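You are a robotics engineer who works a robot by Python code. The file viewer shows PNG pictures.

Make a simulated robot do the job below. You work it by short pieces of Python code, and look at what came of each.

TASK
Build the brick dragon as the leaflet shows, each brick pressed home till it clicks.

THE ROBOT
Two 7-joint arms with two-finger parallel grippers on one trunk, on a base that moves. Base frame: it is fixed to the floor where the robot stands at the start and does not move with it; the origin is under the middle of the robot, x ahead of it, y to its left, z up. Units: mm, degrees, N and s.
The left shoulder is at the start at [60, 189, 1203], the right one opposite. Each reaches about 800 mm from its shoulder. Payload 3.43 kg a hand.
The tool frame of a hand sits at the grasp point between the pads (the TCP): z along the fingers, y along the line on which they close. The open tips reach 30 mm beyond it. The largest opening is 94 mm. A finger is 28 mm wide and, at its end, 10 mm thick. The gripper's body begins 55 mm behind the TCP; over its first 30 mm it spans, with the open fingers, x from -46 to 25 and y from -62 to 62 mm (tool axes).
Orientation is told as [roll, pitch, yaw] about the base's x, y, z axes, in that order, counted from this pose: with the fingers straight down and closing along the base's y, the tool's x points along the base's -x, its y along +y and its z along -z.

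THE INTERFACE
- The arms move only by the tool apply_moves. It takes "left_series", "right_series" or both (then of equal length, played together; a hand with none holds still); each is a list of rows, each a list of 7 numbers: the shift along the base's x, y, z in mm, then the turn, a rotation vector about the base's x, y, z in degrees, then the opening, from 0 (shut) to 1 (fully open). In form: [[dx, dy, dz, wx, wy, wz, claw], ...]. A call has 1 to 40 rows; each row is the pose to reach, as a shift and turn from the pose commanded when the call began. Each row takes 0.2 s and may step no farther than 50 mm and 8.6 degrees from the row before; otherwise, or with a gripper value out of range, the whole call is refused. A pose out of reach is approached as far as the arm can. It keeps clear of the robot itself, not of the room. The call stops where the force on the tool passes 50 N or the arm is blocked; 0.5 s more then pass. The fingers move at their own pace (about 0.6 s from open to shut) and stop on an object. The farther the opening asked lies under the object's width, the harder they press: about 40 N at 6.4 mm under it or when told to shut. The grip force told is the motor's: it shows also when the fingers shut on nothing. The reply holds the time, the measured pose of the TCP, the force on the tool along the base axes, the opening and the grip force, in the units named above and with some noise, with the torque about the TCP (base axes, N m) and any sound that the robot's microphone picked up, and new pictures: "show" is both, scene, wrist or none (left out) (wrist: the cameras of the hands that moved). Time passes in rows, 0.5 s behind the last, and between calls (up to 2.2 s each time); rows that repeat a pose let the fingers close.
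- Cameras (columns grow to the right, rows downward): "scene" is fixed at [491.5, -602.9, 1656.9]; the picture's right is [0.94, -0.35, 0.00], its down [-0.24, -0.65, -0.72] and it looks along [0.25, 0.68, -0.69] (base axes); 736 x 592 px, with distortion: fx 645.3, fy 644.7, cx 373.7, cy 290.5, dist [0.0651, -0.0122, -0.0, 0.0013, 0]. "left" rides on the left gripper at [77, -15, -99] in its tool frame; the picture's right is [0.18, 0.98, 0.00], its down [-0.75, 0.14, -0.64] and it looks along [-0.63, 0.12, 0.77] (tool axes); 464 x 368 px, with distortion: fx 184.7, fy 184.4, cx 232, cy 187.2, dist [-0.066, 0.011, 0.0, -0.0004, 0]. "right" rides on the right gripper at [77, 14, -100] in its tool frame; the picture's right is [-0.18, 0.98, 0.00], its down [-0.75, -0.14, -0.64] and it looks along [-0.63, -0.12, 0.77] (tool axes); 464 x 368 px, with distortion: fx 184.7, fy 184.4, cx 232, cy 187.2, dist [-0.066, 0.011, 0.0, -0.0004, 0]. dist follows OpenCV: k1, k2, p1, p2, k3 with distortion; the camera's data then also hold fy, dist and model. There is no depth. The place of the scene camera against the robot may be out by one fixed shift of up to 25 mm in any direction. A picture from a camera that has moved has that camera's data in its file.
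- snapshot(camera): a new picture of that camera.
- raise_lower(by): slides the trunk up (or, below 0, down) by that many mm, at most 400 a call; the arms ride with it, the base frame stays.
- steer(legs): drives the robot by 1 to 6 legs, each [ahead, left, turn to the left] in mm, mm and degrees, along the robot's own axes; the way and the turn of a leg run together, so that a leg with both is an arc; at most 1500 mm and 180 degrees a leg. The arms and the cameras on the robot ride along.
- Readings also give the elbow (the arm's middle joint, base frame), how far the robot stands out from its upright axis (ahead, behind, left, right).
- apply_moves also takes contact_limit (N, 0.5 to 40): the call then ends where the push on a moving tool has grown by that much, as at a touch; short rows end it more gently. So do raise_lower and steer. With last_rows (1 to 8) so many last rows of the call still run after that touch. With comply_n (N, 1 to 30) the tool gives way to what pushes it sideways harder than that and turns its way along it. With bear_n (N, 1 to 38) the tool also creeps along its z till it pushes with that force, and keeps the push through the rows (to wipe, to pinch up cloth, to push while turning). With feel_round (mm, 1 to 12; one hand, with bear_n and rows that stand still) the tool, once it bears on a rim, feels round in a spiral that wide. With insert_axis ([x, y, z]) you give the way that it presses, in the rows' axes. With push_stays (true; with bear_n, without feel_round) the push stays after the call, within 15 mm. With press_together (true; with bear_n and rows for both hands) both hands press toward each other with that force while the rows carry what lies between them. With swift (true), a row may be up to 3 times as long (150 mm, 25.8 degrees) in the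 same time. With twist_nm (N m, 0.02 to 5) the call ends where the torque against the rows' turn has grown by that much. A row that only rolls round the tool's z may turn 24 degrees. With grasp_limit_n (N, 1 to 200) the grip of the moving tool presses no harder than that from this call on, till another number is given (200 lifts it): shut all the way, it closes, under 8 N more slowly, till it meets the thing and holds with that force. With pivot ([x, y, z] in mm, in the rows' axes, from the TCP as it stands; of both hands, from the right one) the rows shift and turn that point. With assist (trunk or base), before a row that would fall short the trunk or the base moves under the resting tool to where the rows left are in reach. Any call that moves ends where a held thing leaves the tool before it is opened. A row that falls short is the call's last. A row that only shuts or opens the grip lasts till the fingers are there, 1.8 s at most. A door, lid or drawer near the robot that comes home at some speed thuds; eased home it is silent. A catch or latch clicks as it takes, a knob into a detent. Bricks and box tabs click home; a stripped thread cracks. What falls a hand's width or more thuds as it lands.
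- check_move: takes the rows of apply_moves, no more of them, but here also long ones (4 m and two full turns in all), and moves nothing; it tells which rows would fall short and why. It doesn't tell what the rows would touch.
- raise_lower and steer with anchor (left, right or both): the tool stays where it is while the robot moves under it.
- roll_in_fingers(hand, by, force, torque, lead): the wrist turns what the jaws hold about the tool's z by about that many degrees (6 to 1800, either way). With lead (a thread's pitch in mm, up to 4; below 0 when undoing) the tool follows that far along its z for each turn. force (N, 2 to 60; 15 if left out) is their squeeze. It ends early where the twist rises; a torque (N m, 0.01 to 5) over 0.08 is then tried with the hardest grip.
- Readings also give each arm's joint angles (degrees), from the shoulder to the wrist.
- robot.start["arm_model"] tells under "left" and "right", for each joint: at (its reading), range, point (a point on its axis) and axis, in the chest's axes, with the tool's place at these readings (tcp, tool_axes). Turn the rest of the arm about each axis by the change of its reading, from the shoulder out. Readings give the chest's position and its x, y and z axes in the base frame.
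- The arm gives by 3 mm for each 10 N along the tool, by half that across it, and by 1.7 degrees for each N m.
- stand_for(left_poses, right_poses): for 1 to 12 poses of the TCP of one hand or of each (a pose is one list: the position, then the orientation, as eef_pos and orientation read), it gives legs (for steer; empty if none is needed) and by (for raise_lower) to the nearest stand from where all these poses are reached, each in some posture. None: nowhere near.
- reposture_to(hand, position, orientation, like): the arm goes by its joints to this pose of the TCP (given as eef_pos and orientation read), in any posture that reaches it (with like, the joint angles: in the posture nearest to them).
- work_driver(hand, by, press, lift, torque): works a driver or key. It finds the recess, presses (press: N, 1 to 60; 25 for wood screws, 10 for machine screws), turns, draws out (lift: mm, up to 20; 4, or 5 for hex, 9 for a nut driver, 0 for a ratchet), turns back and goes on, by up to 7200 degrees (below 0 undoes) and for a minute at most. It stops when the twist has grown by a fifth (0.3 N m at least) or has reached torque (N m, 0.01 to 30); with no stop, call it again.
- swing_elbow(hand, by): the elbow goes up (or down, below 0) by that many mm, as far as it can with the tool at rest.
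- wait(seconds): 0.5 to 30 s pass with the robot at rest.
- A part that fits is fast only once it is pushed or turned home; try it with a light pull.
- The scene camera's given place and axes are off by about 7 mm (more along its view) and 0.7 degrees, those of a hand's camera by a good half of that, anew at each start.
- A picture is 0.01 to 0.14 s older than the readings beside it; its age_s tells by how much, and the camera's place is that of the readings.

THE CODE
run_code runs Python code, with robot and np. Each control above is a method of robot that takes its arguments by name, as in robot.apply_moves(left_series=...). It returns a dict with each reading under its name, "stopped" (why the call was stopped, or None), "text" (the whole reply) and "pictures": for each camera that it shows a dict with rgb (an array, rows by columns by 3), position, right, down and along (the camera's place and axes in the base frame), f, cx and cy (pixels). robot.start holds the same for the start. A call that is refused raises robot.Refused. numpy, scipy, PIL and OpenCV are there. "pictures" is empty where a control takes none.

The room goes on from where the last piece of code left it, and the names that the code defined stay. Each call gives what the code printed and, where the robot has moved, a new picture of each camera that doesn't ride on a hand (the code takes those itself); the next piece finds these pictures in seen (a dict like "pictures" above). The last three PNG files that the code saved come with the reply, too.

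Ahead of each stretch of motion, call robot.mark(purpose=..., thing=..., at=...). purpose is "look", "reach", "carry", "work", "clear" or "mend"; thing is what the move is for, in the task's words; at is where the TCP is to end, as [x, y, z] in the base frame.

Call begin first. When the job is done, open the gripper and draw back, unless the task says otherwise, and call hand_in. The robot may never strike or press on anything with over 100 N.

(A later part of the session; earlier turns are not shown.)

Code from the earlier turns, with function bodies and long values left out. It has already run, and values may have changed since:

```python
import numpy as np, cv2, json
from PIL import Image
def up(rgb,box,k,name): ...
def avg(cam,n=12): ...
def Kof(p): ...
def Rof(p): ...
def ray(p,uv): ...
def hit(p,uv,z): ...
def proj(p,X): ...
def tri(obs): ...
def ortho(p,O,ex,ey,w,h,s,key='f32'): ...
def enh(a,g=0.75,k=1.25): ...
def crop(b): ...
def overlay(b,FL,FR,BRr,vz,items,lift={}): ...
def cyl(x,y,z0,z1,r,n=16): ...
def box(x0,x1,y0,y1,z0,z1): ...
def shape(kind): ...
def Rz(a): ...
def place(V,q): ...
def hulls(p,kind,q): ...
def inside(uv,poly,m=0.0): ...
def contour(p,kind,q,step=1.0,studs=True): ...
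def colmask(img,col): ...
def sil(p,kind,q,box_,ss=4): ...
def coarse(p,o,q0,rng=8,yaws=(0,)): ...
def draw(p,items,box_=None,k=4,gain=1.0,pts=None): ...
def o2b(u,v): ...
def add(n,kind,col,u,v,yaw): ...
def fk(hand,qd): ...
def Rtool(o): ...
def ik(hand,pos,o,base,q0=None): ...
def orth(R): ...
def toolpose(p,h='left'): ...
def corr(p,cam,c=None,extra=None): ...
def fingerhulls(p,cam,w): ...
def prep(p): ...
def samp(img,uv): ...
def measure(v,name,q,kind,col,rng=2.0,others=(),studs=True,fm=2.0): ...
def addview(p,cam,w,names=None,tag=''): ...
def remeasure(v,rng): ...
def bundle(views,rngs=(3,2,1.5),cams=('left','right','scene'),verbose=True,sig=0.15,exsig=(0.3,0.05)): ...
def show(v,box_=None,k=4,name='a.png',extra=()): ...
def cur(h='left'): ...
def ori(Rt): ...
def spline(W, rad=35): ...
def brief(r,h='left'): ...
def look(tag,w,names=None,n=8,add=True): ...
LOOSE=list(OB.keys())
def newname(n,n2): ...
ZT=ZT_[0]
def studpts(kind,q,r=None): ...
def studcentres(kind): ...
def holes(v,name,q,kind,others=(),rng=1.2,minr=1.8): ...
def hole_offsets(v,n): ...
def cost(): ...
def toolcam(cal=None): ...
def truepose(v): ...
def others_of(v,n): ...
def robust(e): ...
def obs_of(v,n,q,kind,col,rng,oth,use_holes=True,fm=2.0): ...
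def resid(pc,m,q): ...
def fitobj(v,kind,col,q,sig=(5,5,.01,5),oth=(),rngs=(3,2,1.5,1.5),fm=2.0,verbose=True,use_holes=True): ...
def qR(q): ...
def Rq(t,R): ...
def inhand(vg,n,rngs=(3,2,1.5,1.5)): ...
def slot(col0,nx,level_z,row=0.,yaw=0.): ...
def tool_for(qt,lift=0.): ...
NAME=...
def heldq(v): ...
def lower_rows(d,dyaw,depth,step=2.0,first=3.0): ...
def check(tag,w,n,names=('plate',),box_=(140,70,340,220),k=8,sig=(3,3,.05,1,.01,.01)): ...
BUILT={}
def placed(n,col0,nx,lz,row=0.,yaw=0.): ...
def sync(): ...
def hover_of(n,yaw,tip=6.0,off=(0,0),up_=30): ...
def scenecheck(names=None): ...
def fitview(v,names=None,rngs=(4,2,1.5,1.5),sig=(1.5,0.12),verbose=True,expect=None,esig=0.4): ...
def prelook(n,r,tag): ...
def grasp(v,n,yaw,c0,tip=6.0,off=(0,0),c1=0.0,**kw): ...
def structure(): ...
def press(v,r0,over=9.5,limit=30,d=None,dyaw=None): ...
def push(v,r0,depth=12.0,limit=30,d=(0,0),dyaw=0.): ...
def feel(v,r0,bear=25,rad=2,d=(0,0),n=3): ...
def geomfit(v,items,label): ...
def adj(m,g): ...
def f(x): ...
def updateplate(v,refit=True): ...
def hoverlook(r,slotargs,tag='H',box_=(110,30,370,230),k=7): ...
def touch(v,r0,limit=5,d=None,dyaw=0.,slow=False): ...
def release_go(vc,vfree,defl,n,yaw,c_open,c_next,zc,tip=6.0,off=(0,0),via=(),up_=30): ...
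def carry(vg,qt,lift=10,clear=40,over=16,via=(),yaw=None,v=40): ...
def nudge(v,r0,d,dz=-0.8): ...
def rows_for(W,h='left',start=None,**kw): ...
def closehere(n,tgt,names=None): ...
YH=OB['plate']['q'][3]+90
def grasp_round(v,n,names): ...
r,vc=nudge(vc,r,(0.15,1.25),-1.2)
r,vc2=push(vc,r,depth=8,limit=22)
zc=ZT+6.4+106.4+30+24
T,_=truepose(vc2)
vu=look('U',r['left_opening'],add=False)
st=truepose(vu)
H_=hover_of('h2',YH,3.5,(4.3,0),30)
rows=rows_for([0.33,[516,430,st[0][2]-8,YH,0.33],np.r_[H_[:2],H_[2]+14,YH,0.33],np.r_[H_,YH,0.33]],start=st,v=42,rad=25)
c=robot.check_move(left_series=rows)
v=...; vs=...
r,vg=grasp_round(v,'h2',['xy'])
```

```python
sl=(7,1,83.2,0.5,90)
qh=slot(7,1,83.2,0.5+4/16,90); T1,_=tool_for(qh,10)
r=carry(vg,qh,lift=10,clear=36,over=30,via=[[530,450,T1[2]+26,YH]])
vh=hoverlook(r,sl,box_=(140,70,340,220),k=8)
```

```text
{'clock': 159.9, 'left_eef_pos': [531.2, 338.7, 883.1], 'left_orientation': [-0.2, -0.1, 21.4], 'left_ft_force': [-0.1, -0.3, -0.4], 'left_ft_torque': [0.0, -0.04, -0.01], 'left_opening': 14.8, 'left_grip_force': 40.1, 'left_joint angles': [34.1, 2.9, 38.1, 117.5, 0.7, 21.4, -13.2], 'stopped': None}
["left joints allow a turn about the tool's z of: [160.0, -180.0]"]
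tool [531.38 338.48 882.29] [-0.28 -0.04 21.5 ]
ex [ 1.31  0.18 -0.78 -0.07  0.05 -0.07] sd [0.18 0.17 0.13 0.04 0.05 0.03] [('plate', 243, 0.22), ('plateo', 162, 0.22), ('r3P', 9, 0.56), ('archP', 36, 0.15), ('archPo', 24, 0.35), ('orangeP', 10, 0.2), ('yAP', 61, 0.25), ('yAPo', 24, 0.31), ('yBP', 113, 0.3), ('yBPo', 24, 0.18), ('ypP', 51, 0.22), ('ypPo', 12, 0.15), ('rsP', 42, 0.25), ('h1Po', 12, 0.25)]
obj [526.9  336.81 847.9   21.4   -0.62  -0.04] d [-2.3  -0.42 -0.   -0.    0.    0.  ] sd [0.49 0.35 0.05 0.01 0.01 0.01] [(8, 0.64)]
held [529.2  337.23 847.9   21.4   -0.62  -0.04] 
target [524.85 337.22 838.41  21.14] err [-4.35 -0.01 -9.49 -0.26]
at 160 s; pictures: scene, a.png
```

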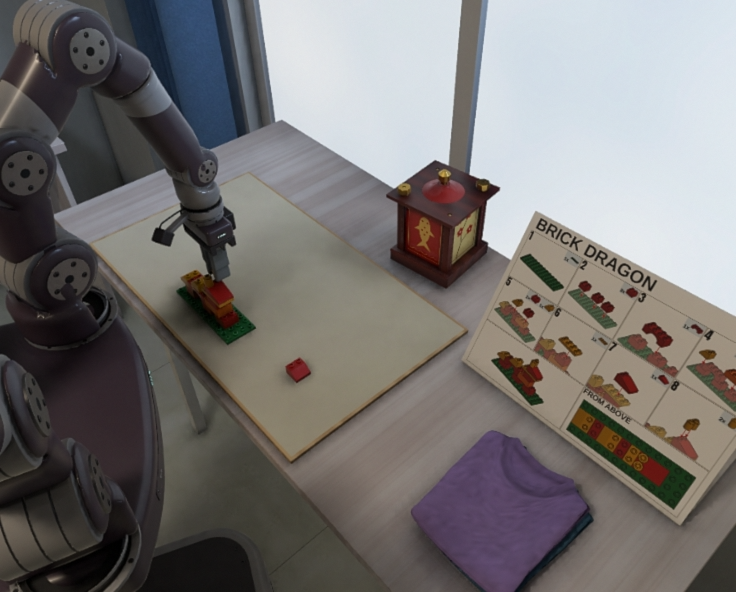

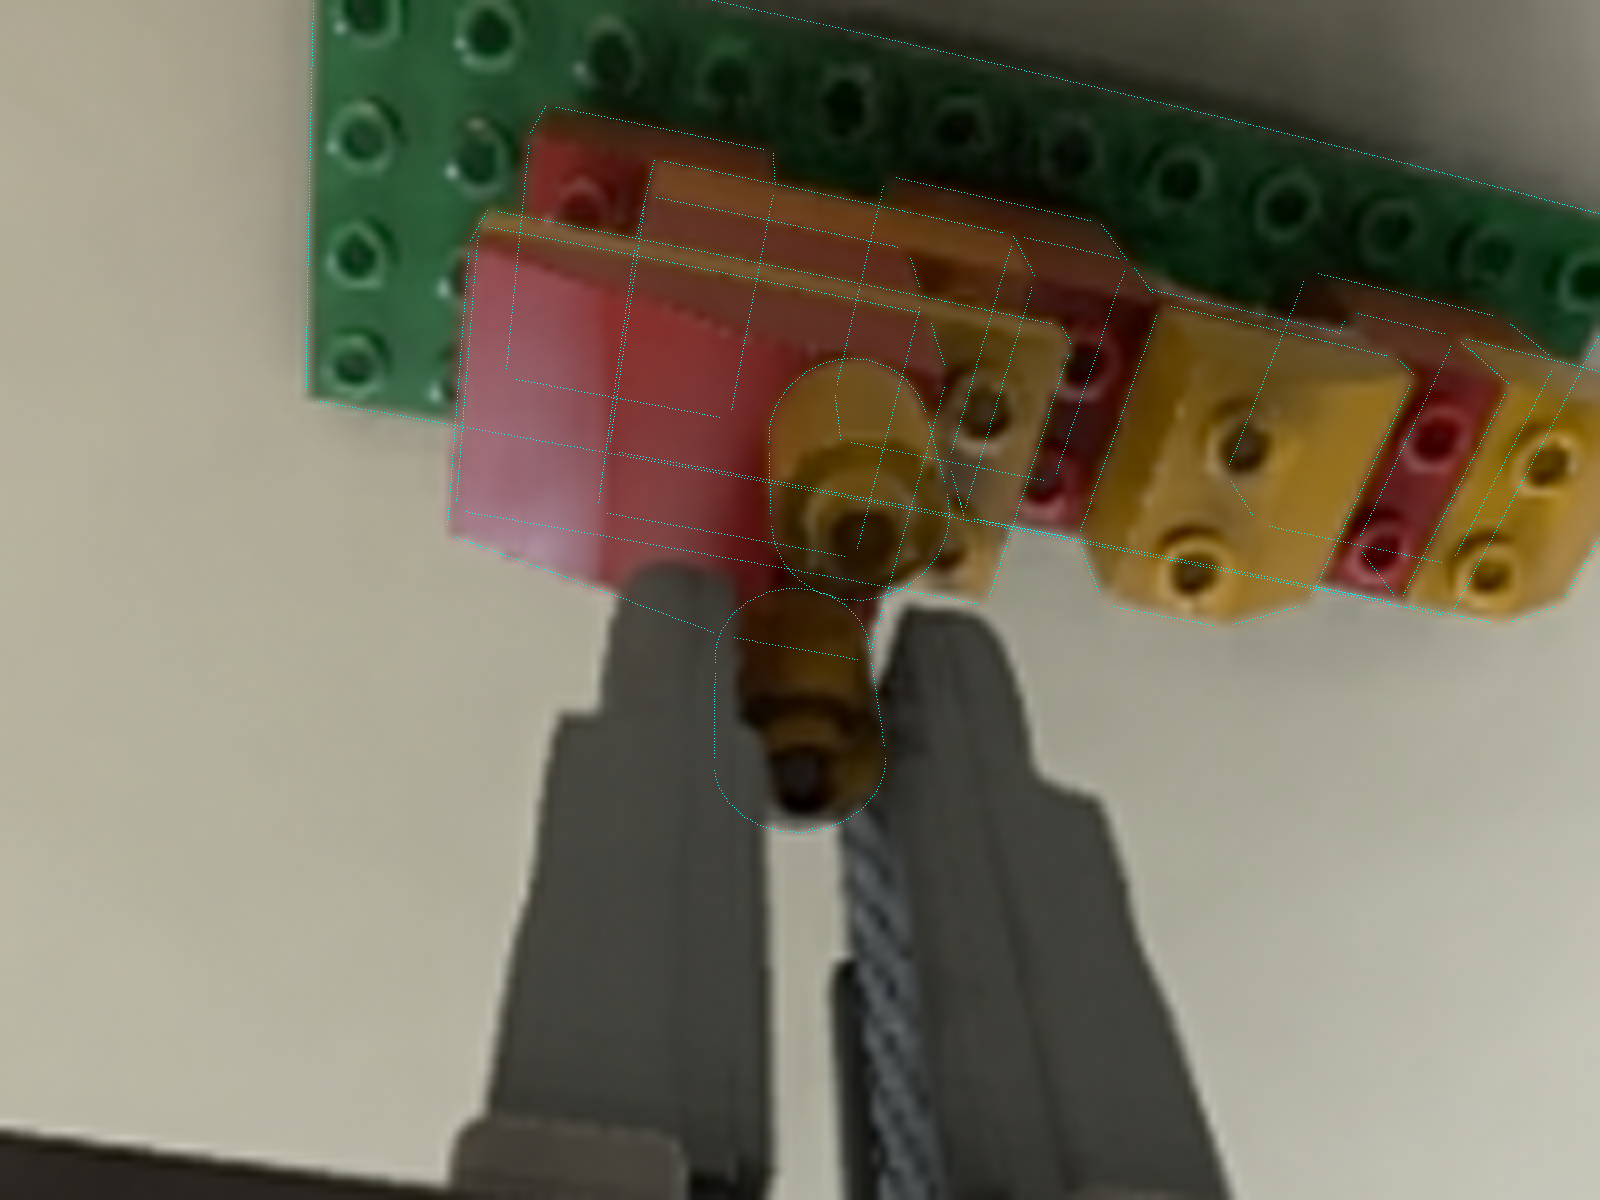

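```python
r,vc=touch(vh,r,d=np.array([-4.2,-0.05]),dyaw=-0.2,limit=5,slow=True)
```

```text
d [-4.2  -0.05] dyaw -0.2 h 9.49
{'clock': 162.2, 'left_eef_pos': [527.5, 338.9, 872.8], 'left_orientation': [0.0, -0.1, 20.8], 'left_ft_force': [-0.8, 1.1, 3.1], 'left_ft_torque': [0.0, 0.01, 0.02], 'left_opening': 14.8, 'left_grip_force': 39.7, 'left_joint angles': [34.3, 3.6, 39.4, 117.8, 0.4, 19.2, -13.7], 'stopped': None}
["left joints allow a turn about the tool's z of: [150.0, -180.0]"]
sunk 10.300000000000068
tool [526.72 337.48 874.32] [-0.16 -0.12 20.94]
ex [ 2.15  0.63 -1.95 -0.05  0.02  0.19] sd [0.18 0.16 0.13 0.04 0.05 0.03] [('plate', 239, 0.31), ('plateo', 168, 0.19), ('r3P', 10, 0.25), ('archP', 37, 0.2), ('archPo', 24, 0.29), ('orangeP', 11, 0.22), ('yAP', 67, 0.17), ('yAPo', 24, 0.32), ('yBP', 112, 0.28), ('yBPo', 24, 0.18), ('ypP', 40, 0.15), ('ypPo', 12, 0.1), ('rsP', 35, 0.2)]
obj [524.3  336.52 838.8   21.1   -0.49  -0.14] d [-0.96 -0.61 -0.    0.    0.    0.  ] sd [0.25 0.27 0.05 0.01 0.01 0.01] [(6, 0.32), (12, 0.84)]
held [525.26 337.13 838.8   21.1   -0.49  -0.14] 
target [524.85 337.22 838.41  21.14] err [-0.41  0.1  -0.39  0.04]
at 162 s; pictures: scene, a.png
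```

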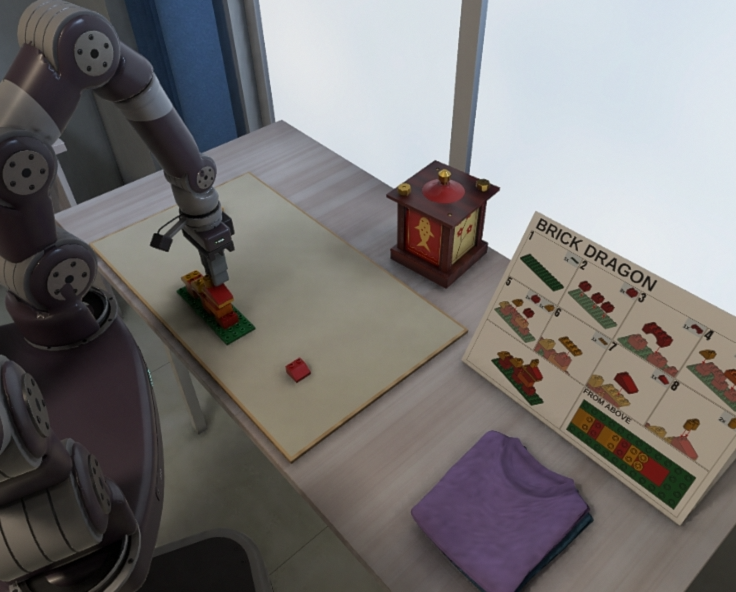

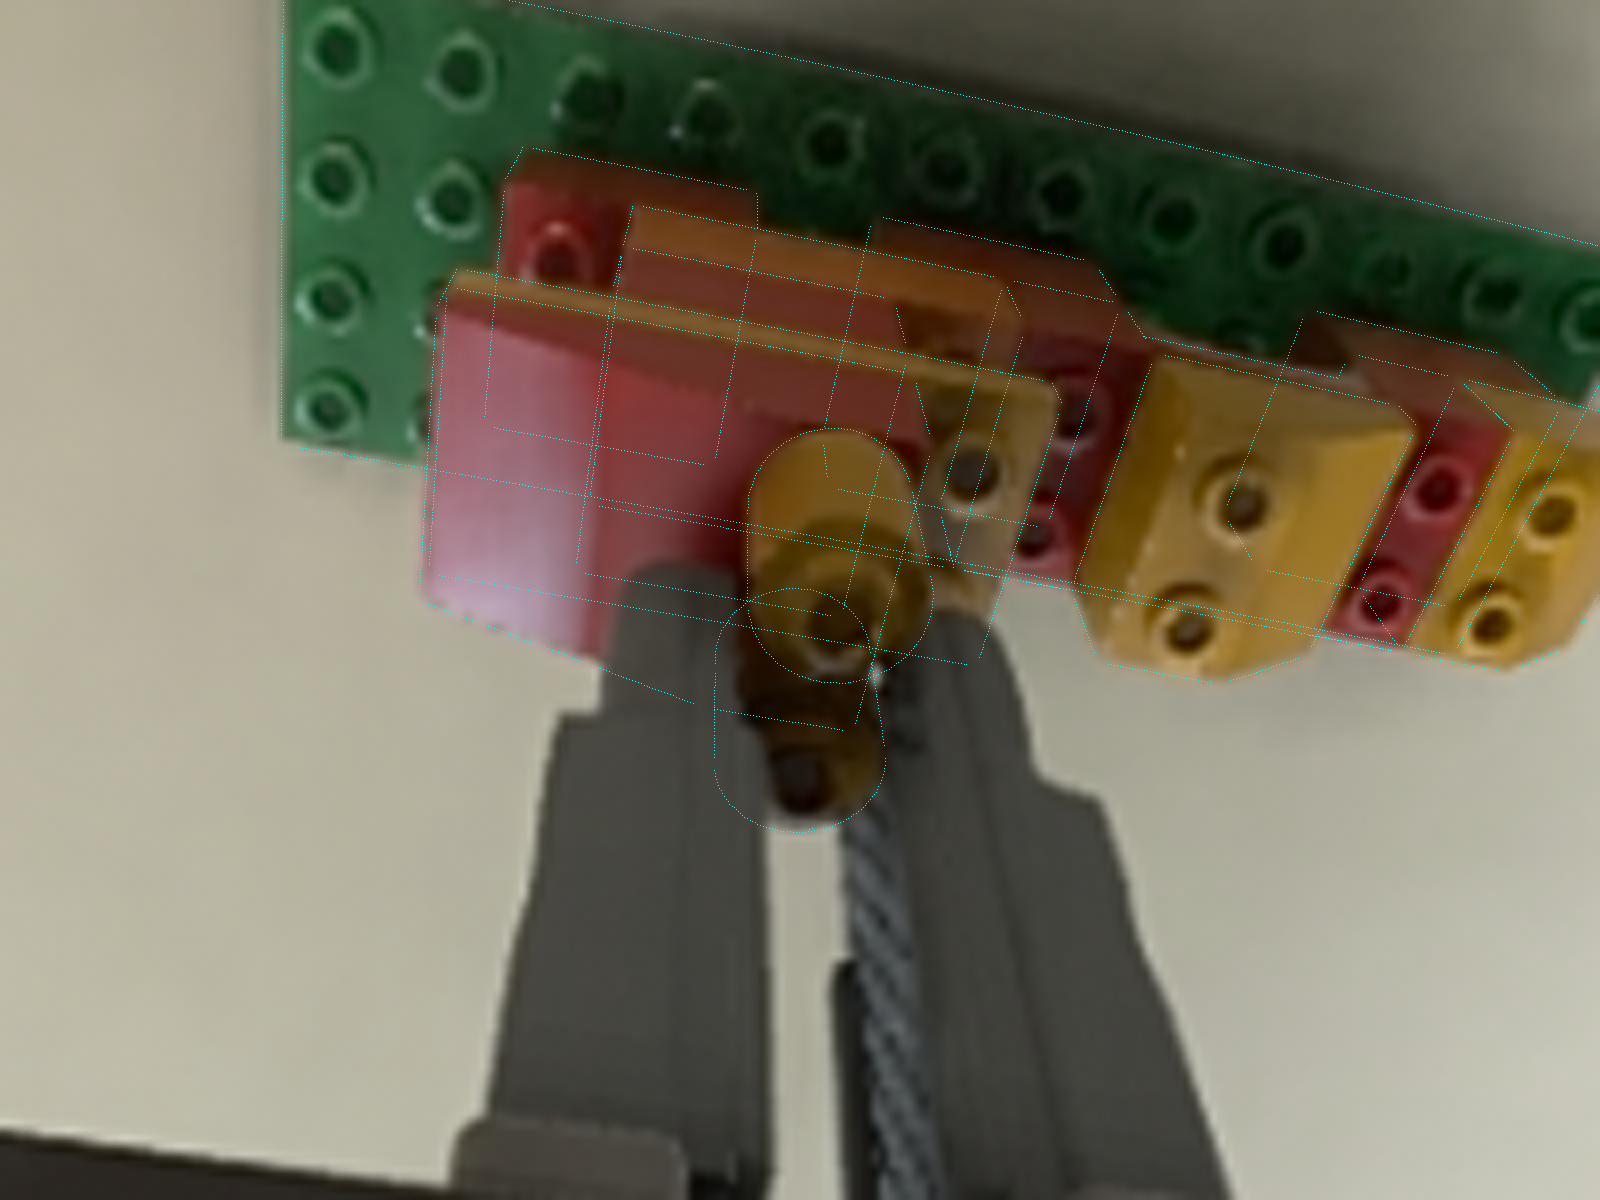

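```python
r,vc2=push(vc,r,depth=4.5,limit=20)
```

```text
{'clock': 163.7, 'left_eef_pos': [527.5, 336.8, 872.1], 'left_orientation': [0.1, -0.2, 20.8], 'left_ft_force': [0.5, -0.1, 14.9], 'left_ft_torque': [-0.01, 0.04, -0.01], 'left_opening': 14.8, 'left_grip_force': 40.6, 'left_joint angles': [34.4, 3.9, 39.5, 117.6, 0.2, 18.8, -13.6], 'stopped': None}
["left joints allow a turn about the tool's z of: [150.0, -180.0]", 'heard: click']
sunk 0.6999999999999318
tool [526.68 336.9  872.13] [ 0.04 -0.16 20.92]
ex [ 2.19  1.17 -0.8  -0.08 -0.02  0.22] sd [0.17 0.15 0.12 0.04 0.05 0.03] [('plate', 244, 0.26), ('plateo', 172, 0.19), ('r3P', 10, 0.24), ('archP', 40, 0.19), ('archPo', 24, 0.27), ('orangeP', 11, 0.21), ('yAP', 65, 0.13), ('yAPo', 24, 0.35), ('yBP', 112, 0.23), ('yBPo', 24, 0.19), ('ypP', 40, 0.19), ('ypPo', 12, 0.15), ('rsP', 35, 0.18), ('h1Po', 12, 0.13)]
obj [523.21 336.58 837.79  21.1   -0.33  -0.22] d [-2.12 -0.6  -0.    0.   -0.    0.  ] sd [0.43 0.37 0.05 0.01 0.01 0.01] [(7, 0.24)]
held [525.33 337.18 837.79  21.1   -0.33  -0.22] 
target [524.85 337.22 838.41  21.14] err [-0.48  0.04  0.62  0.04]
deflection 3.5 by force 5.8
at 164 s; pictures: scene, a.png
```

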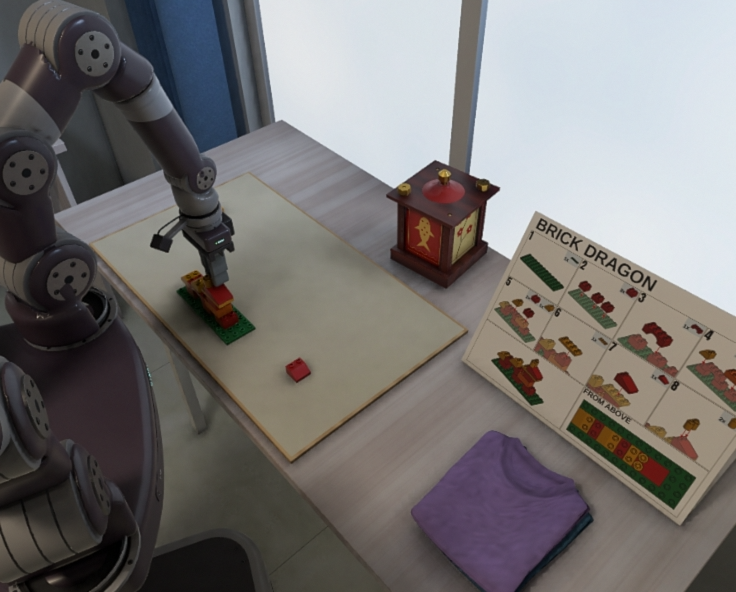

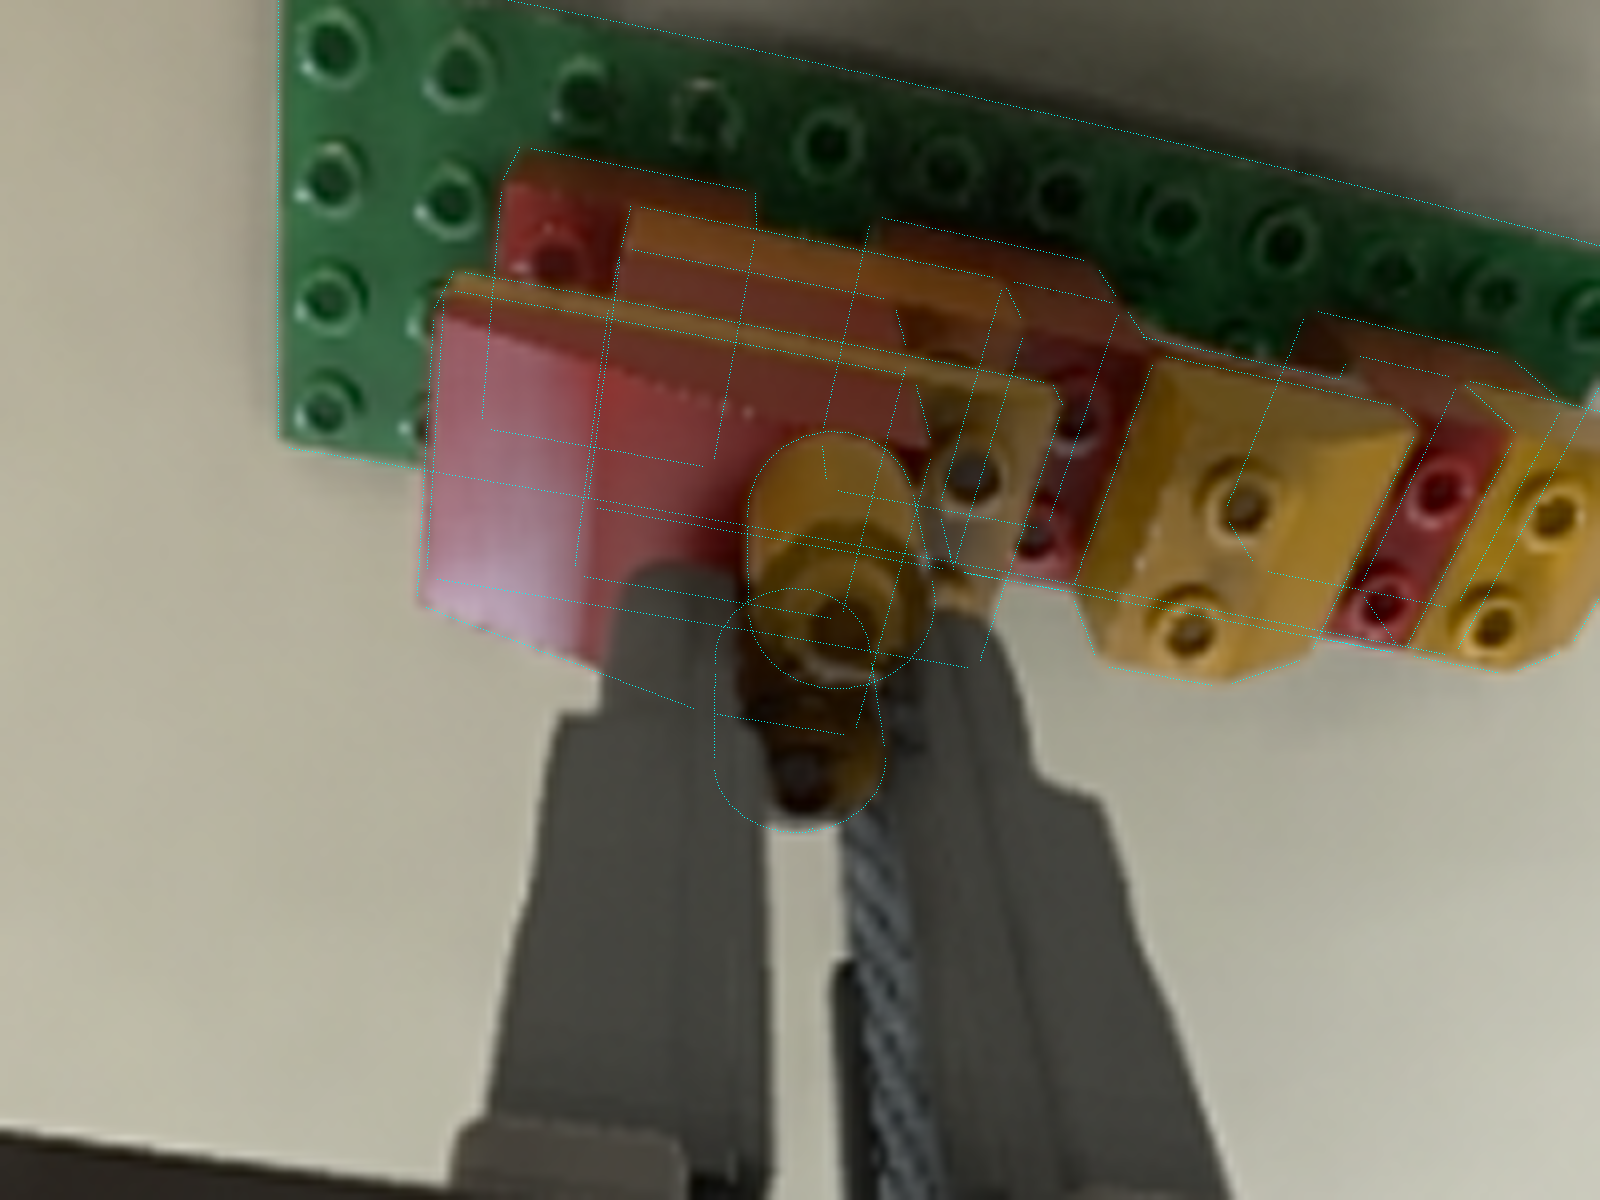

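```python
T,Rt=cur(); print(T,ori(Rt))
print(truepose(vc2)[0],ori(truepose(vc2)[1]))
print(BUILT)
W=[0.33,[T[0],T[1],T[2]+48,21,0.33],[490,420,965,21,1.0]]
rows=rows_for(W,start=(T,Rt))
rows=np.array(rows); rows[:,2]+=4.5
rows=[[0,0,4.5,0,0,0,0],[0,0,4.5,0,0,0,0.33],[0,0,4.5,0,0,0,0.33]]+rows.tolist()
print(np.round(rows,2))
print(robot.check_move(left_series=rows)['text'])
```

```text
[526.68 336.9  872.13] [ 0.04 -0.16 20.92]
[528.75 338.19 871.29] [-0.04 -0.15 21.13]
{'r1b': (1, 2, 0, 0.0, 0.0), 'r2': (5, 2, 0, 0, 90), 'r3': (8, 2, 0, 0, 90), 'arch': (2, 4, 19.2, 0, 0), 'orange': (6, 3, 19.2, 0, 0), 'yA': (0, 2, 19.2, 0, 180), 'yB': (3, 2, 38.4, 0, 180), 'r4': (7, 2, 38.4, 0, 0), 'yp': (6, 4, 57.6, 0, 0), 'rs': (7, 3, 64.0, 0, 0), 'h1': (7, 1, 83.2, -0.5, 90)}
[[  0.     0.     4.5    0.     0.     0.     0.  ]
 [  0.     0.     4.5    0.     0.     0.     0.33]
 [  0.     0.     4.5    0.     0.     0.     0.33]
 [  0.     0.    19.3   -0.     0.01   0.03   0.33]
 [ -2.75   6.23  47.59  -0.01   0.02   0.07   0.38]
 [-12.87  29.16  68.25  -0.02   0.03   0.08   0.57]
 [-24.78  56.13  82.81  -0.03   0.05   0.08   0.78]
 [-33.11  75.01  93.    -0.04   0.06   0.08   0.93]
 [-36.68  83.1   97.37  -0.04   0.06   0.08   1.  ]]
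every row is in reach
at 164 s; pictures: scene
```

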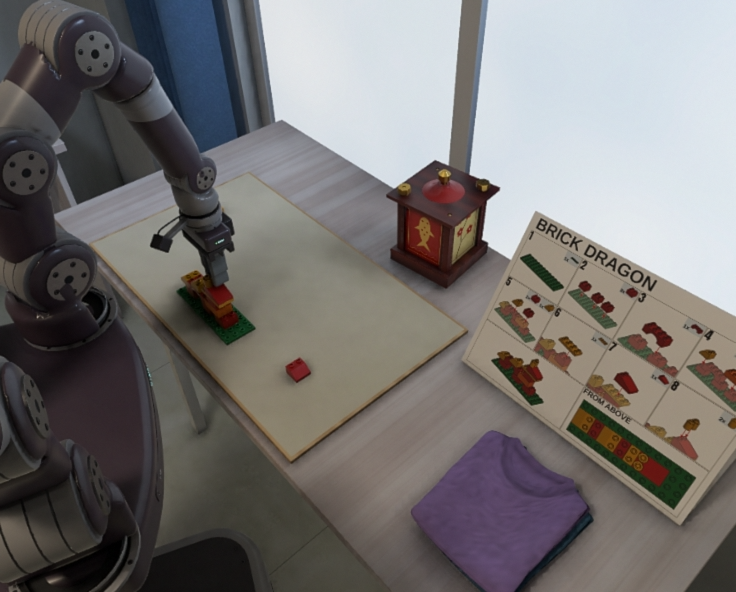

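```python
placed('h2',7,1,83.2,0.5,90)
W=[0.33,[T[0],T[1],T[2]+55,21,0.33],[485,405,965,21,1.0]]
rows=np.array(rows_for(W,start=(T,Rt))); rows[:,2]+=4.5
rows=[[0,0,4.5,0,0,0,0],[0,0,4.5,0,0,0,0.33]]+rows.tolist()
print(robot.check_move(left_series=rows)['text'])
robot.mark(purpose="clear",thing="yellow round brick",at=[485,405,965])
r=robot.apply_moves(left_series=rows); brief(r)
vF=look('F',r['left_opening'],add=False)
Image.fromarray(vF['p']['rgb']).resize((464*3,368*3),Image.LANCZOS).save('f_left.png')
ps=avg('scene',12)
Image.fromarray(ps['rgb'][230:400,140:330]).resize((190*6,170*6),Image.LANCZOS).save('f_scene.png')
Image.fromarray(ps['rgb'][200:530,455:736]).resize((281*4,330*4),Image.LANCZOS).save('f_leaf.png')
```

```text
every row is in reach
{'clock': 165.9, 'left_eef_pos': [484.8, 406.3, 966.0], 'left_orientation': [-0.1, -0.4, 20.8], 'left_ft_force': [-0.2, -0.1, 0.3], 'left_ft_torque': [0.01, 0.0, -0.01], 'left_opening': 93.6, 'left_grip_force': 0.1, 'left_joint angles': [51.0, -4.3, 28.4, 117.3, 0.4, 38.5, -30.3], 'stopped': None}
["left joints allow a turn about the tool's z of: [140.0, -200.0]"]
tool [485.27 404.94 966.93] [-0.1  -0.33 20.89]
at 166 s; pictures: scene, f_left.png, f_scene.png, f_leaf.png
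```

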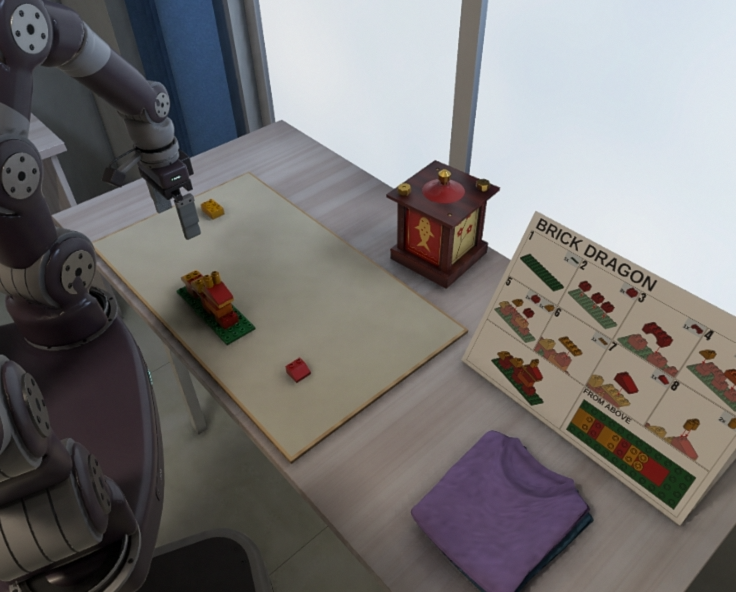

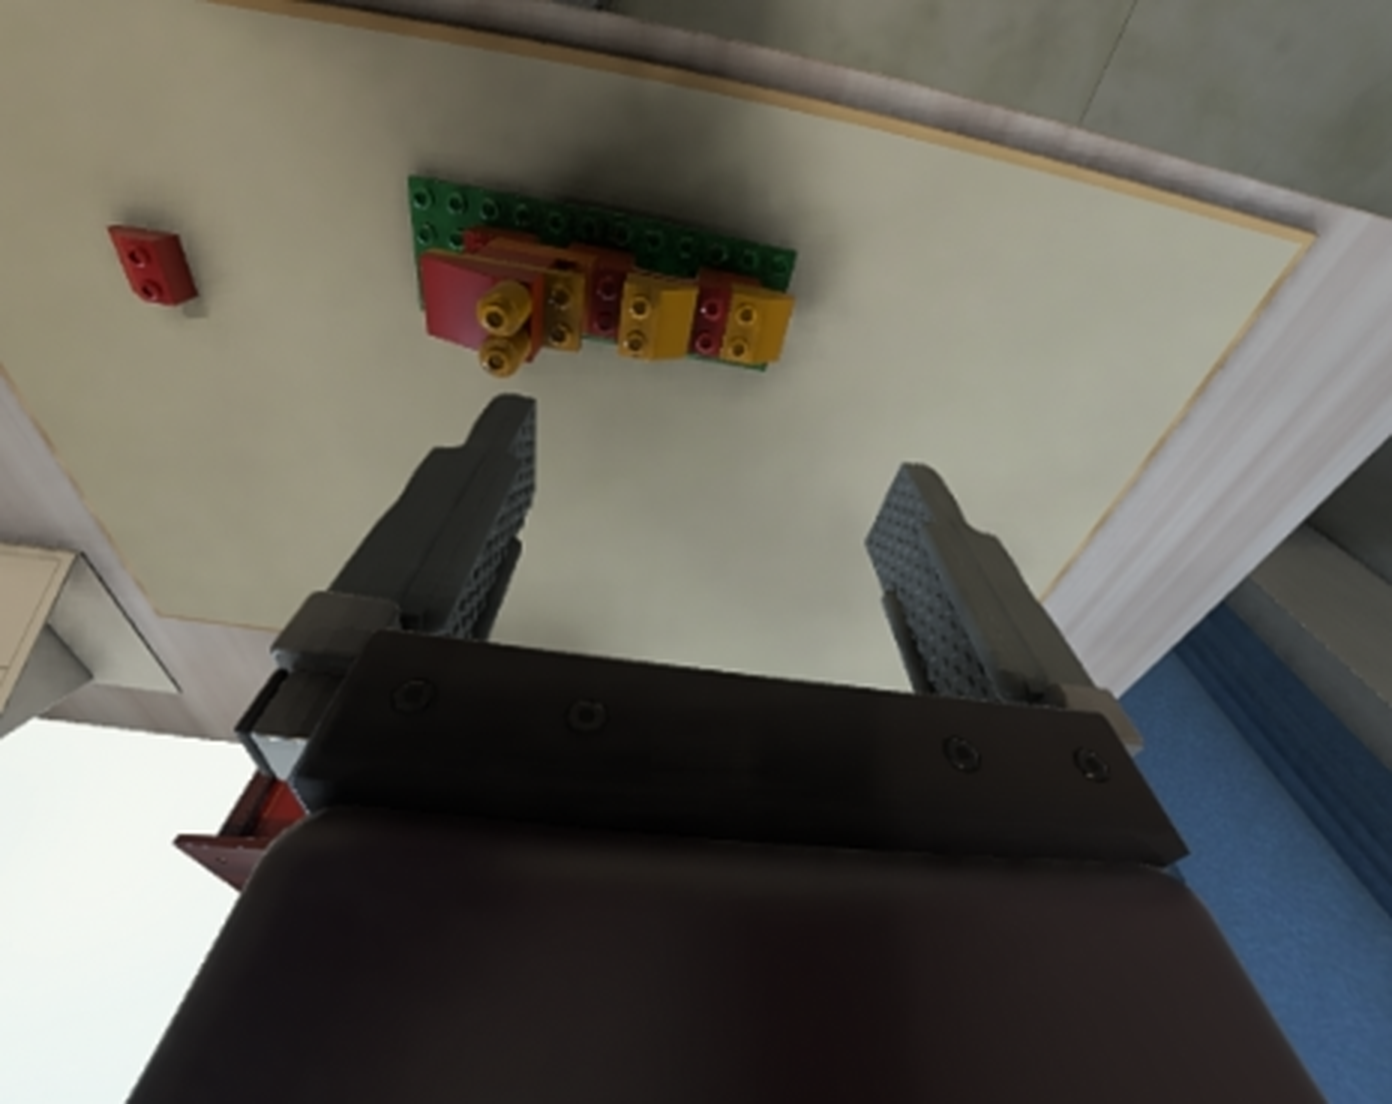

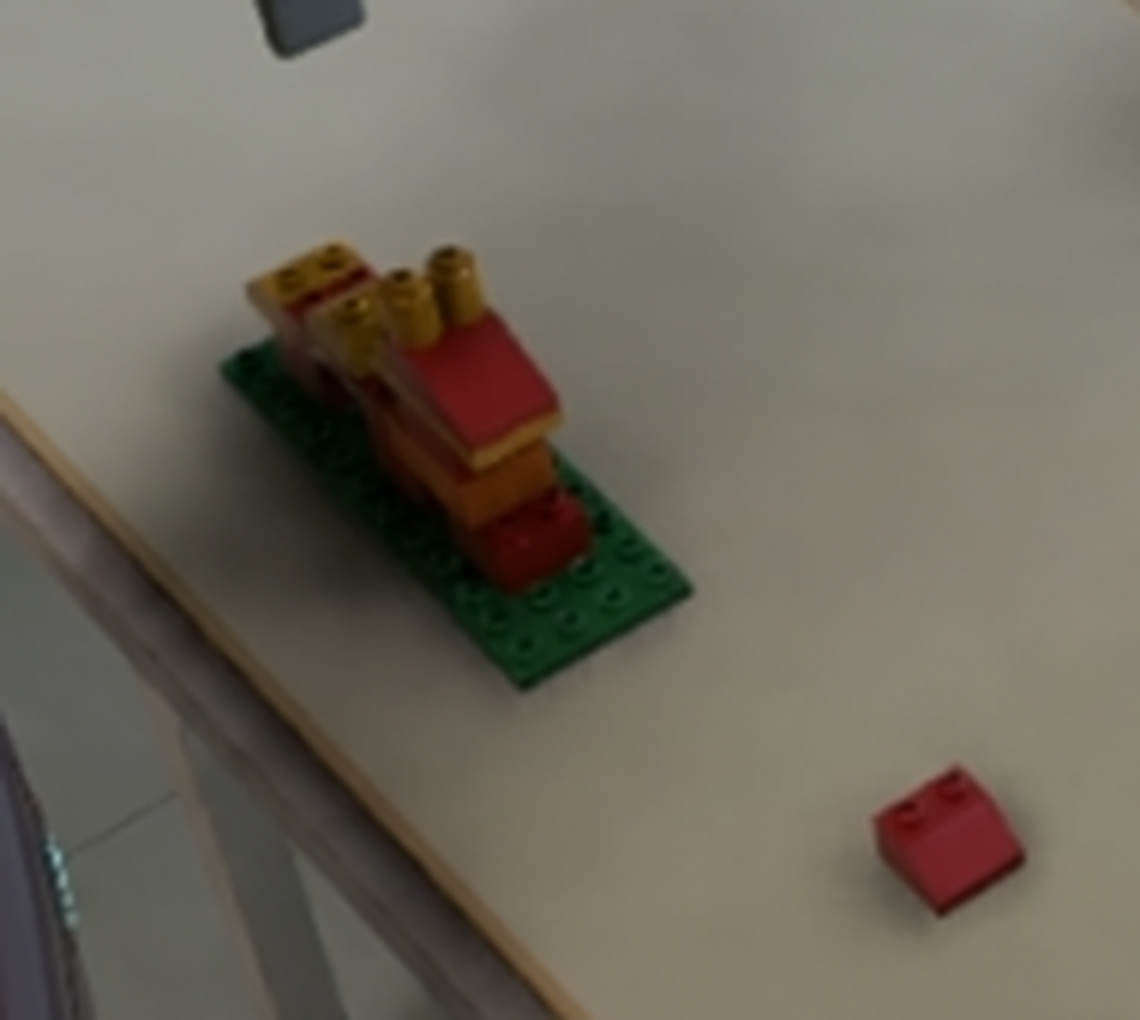

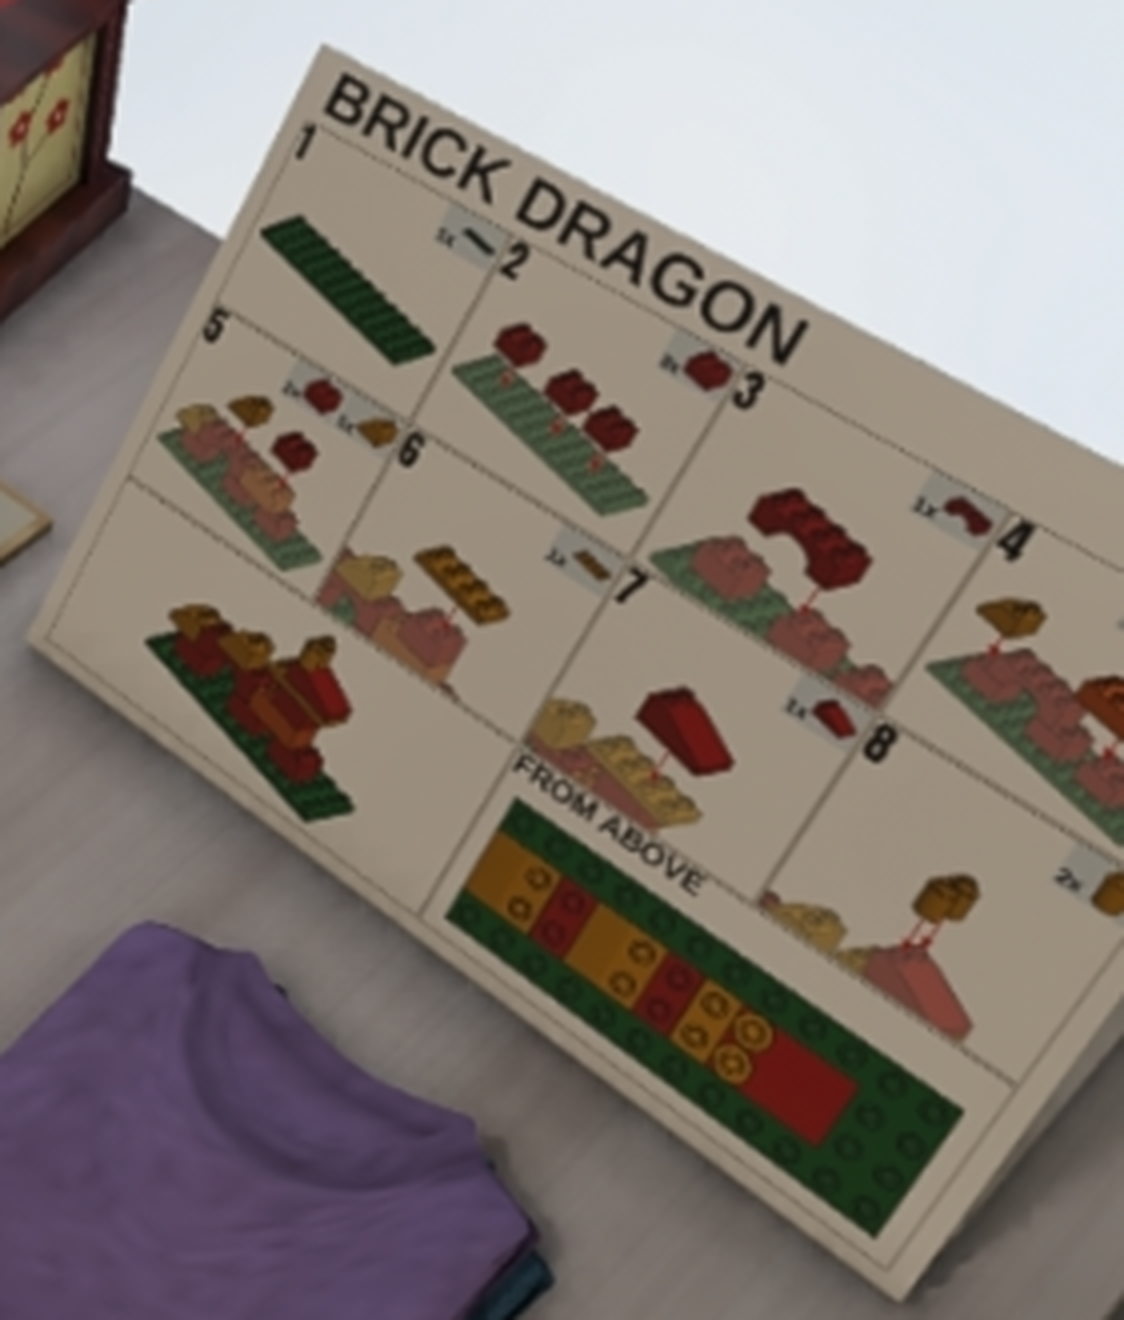

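```python
vF['names']=structure()
fitview(vF,structure(),rngs=(5,3,2,1.5),sig=(3,0.06))
show(vF,(125,45,280,140),8,'f_fit.png')
Image.fromarray(vF['p']['rgb'][45:140,125:280]).resize((155*8,95*8),Image.LANCZOS).save('f_zoom.png')
_=scenecheck(structure()+['xy','xr'])
try:
    p0=robot.start['pictures']['scene']['rgb']; Image.fromarray(p0).save('f_start.png')
except Exception as e: print(e)
```

```text
ex [ 1.43  2.17 -2.07 -0.09  0.04  0.13] sd [0.29 0.26 0.28 0.05 0.05 0.05] [('plate', 146, 0.26), ('r3P', 12, 0.24), ('archP', 28, 0.77), ('archPo', 12, 0.37), ('orangeP', 6, 0.5), ('yAP', 49, 0.22), ('yBP', 84, 0.25), ('yBPo', 24, 0.21), ('ypP', 15, 0.15), ('ypPo', 22, 0.25), ('rsP', 53, 0.22), ('h1Po', 12, 0.15), ('h2P', 29, 0.33), ('h2Po', 12, 0.17)]
[('plate', (143, 0.38)), ('r1bP', None), ('r2P', None), ('r3P', (16, 0.36)), ('archP', None), ('orangeP', None), ('yAP', (27, 0.25)), ('yBP', None), ('r4P', None), ('ypP', None), ('rsP', (19, 0.41)), ('h1P', None), ('h2P', (23, 0.5)), ('xy', (61, 0.16)), ('xr', (68, 0.13))]
at 166 s; pictures: f_fit.png, f_zoom.png, f_start.png
```

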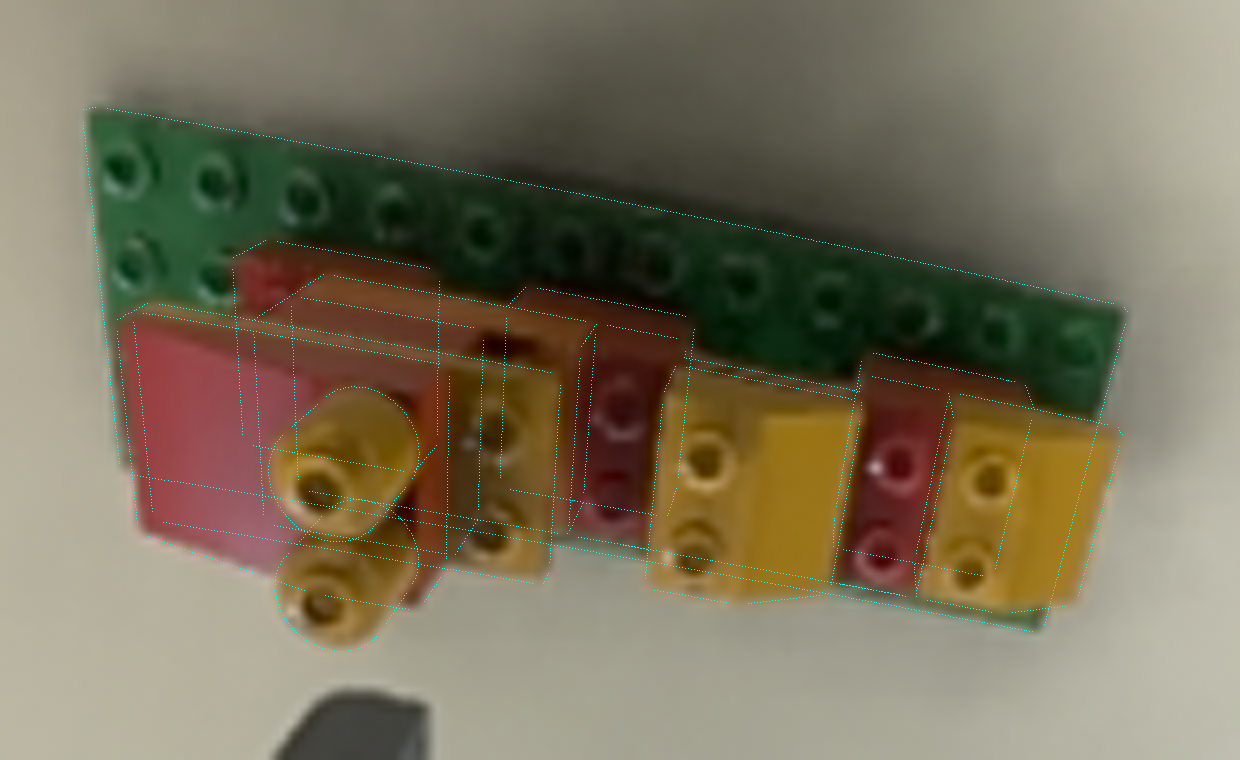

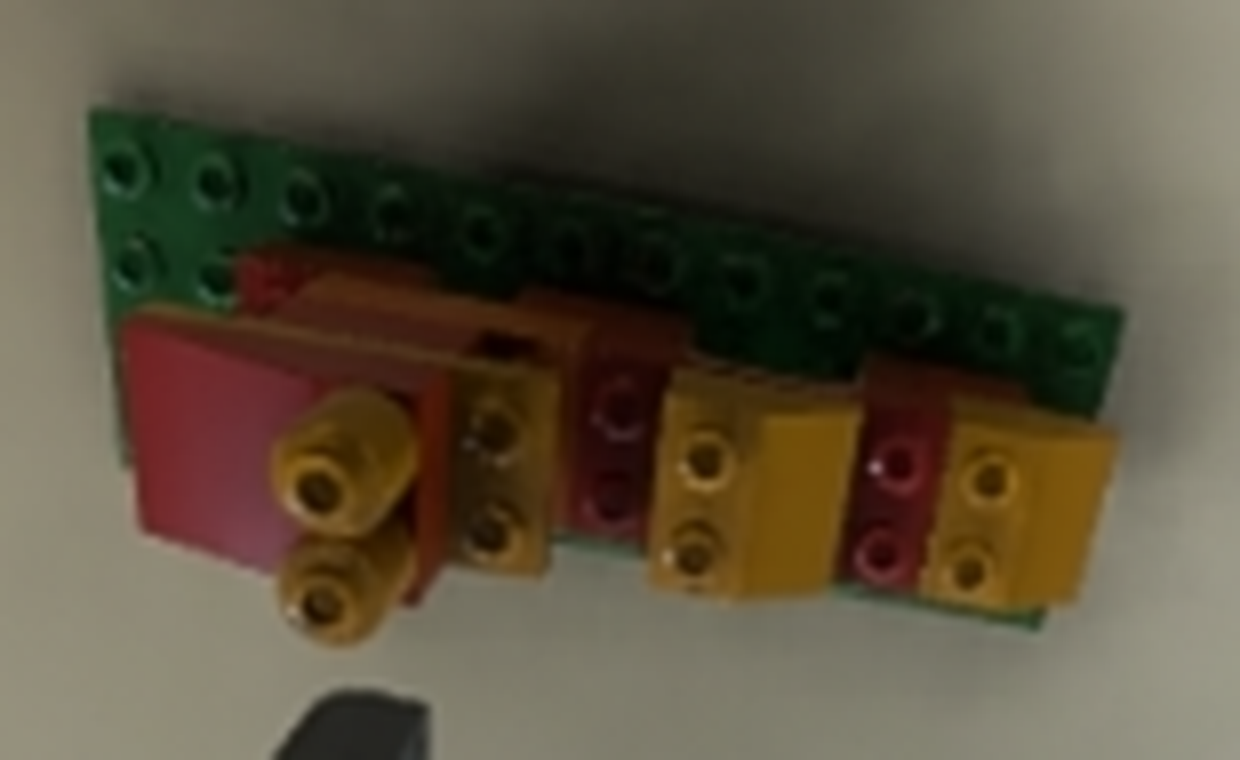

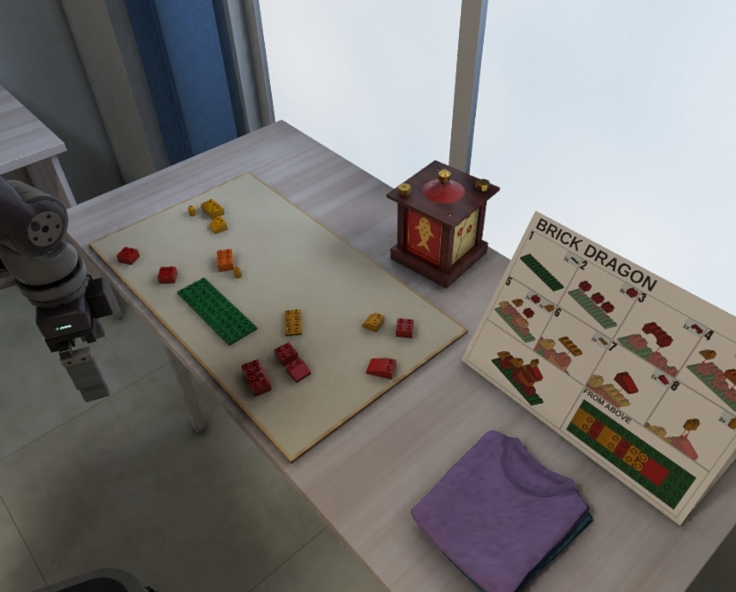

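Request:
hand_in()

```text
Handed in.
```

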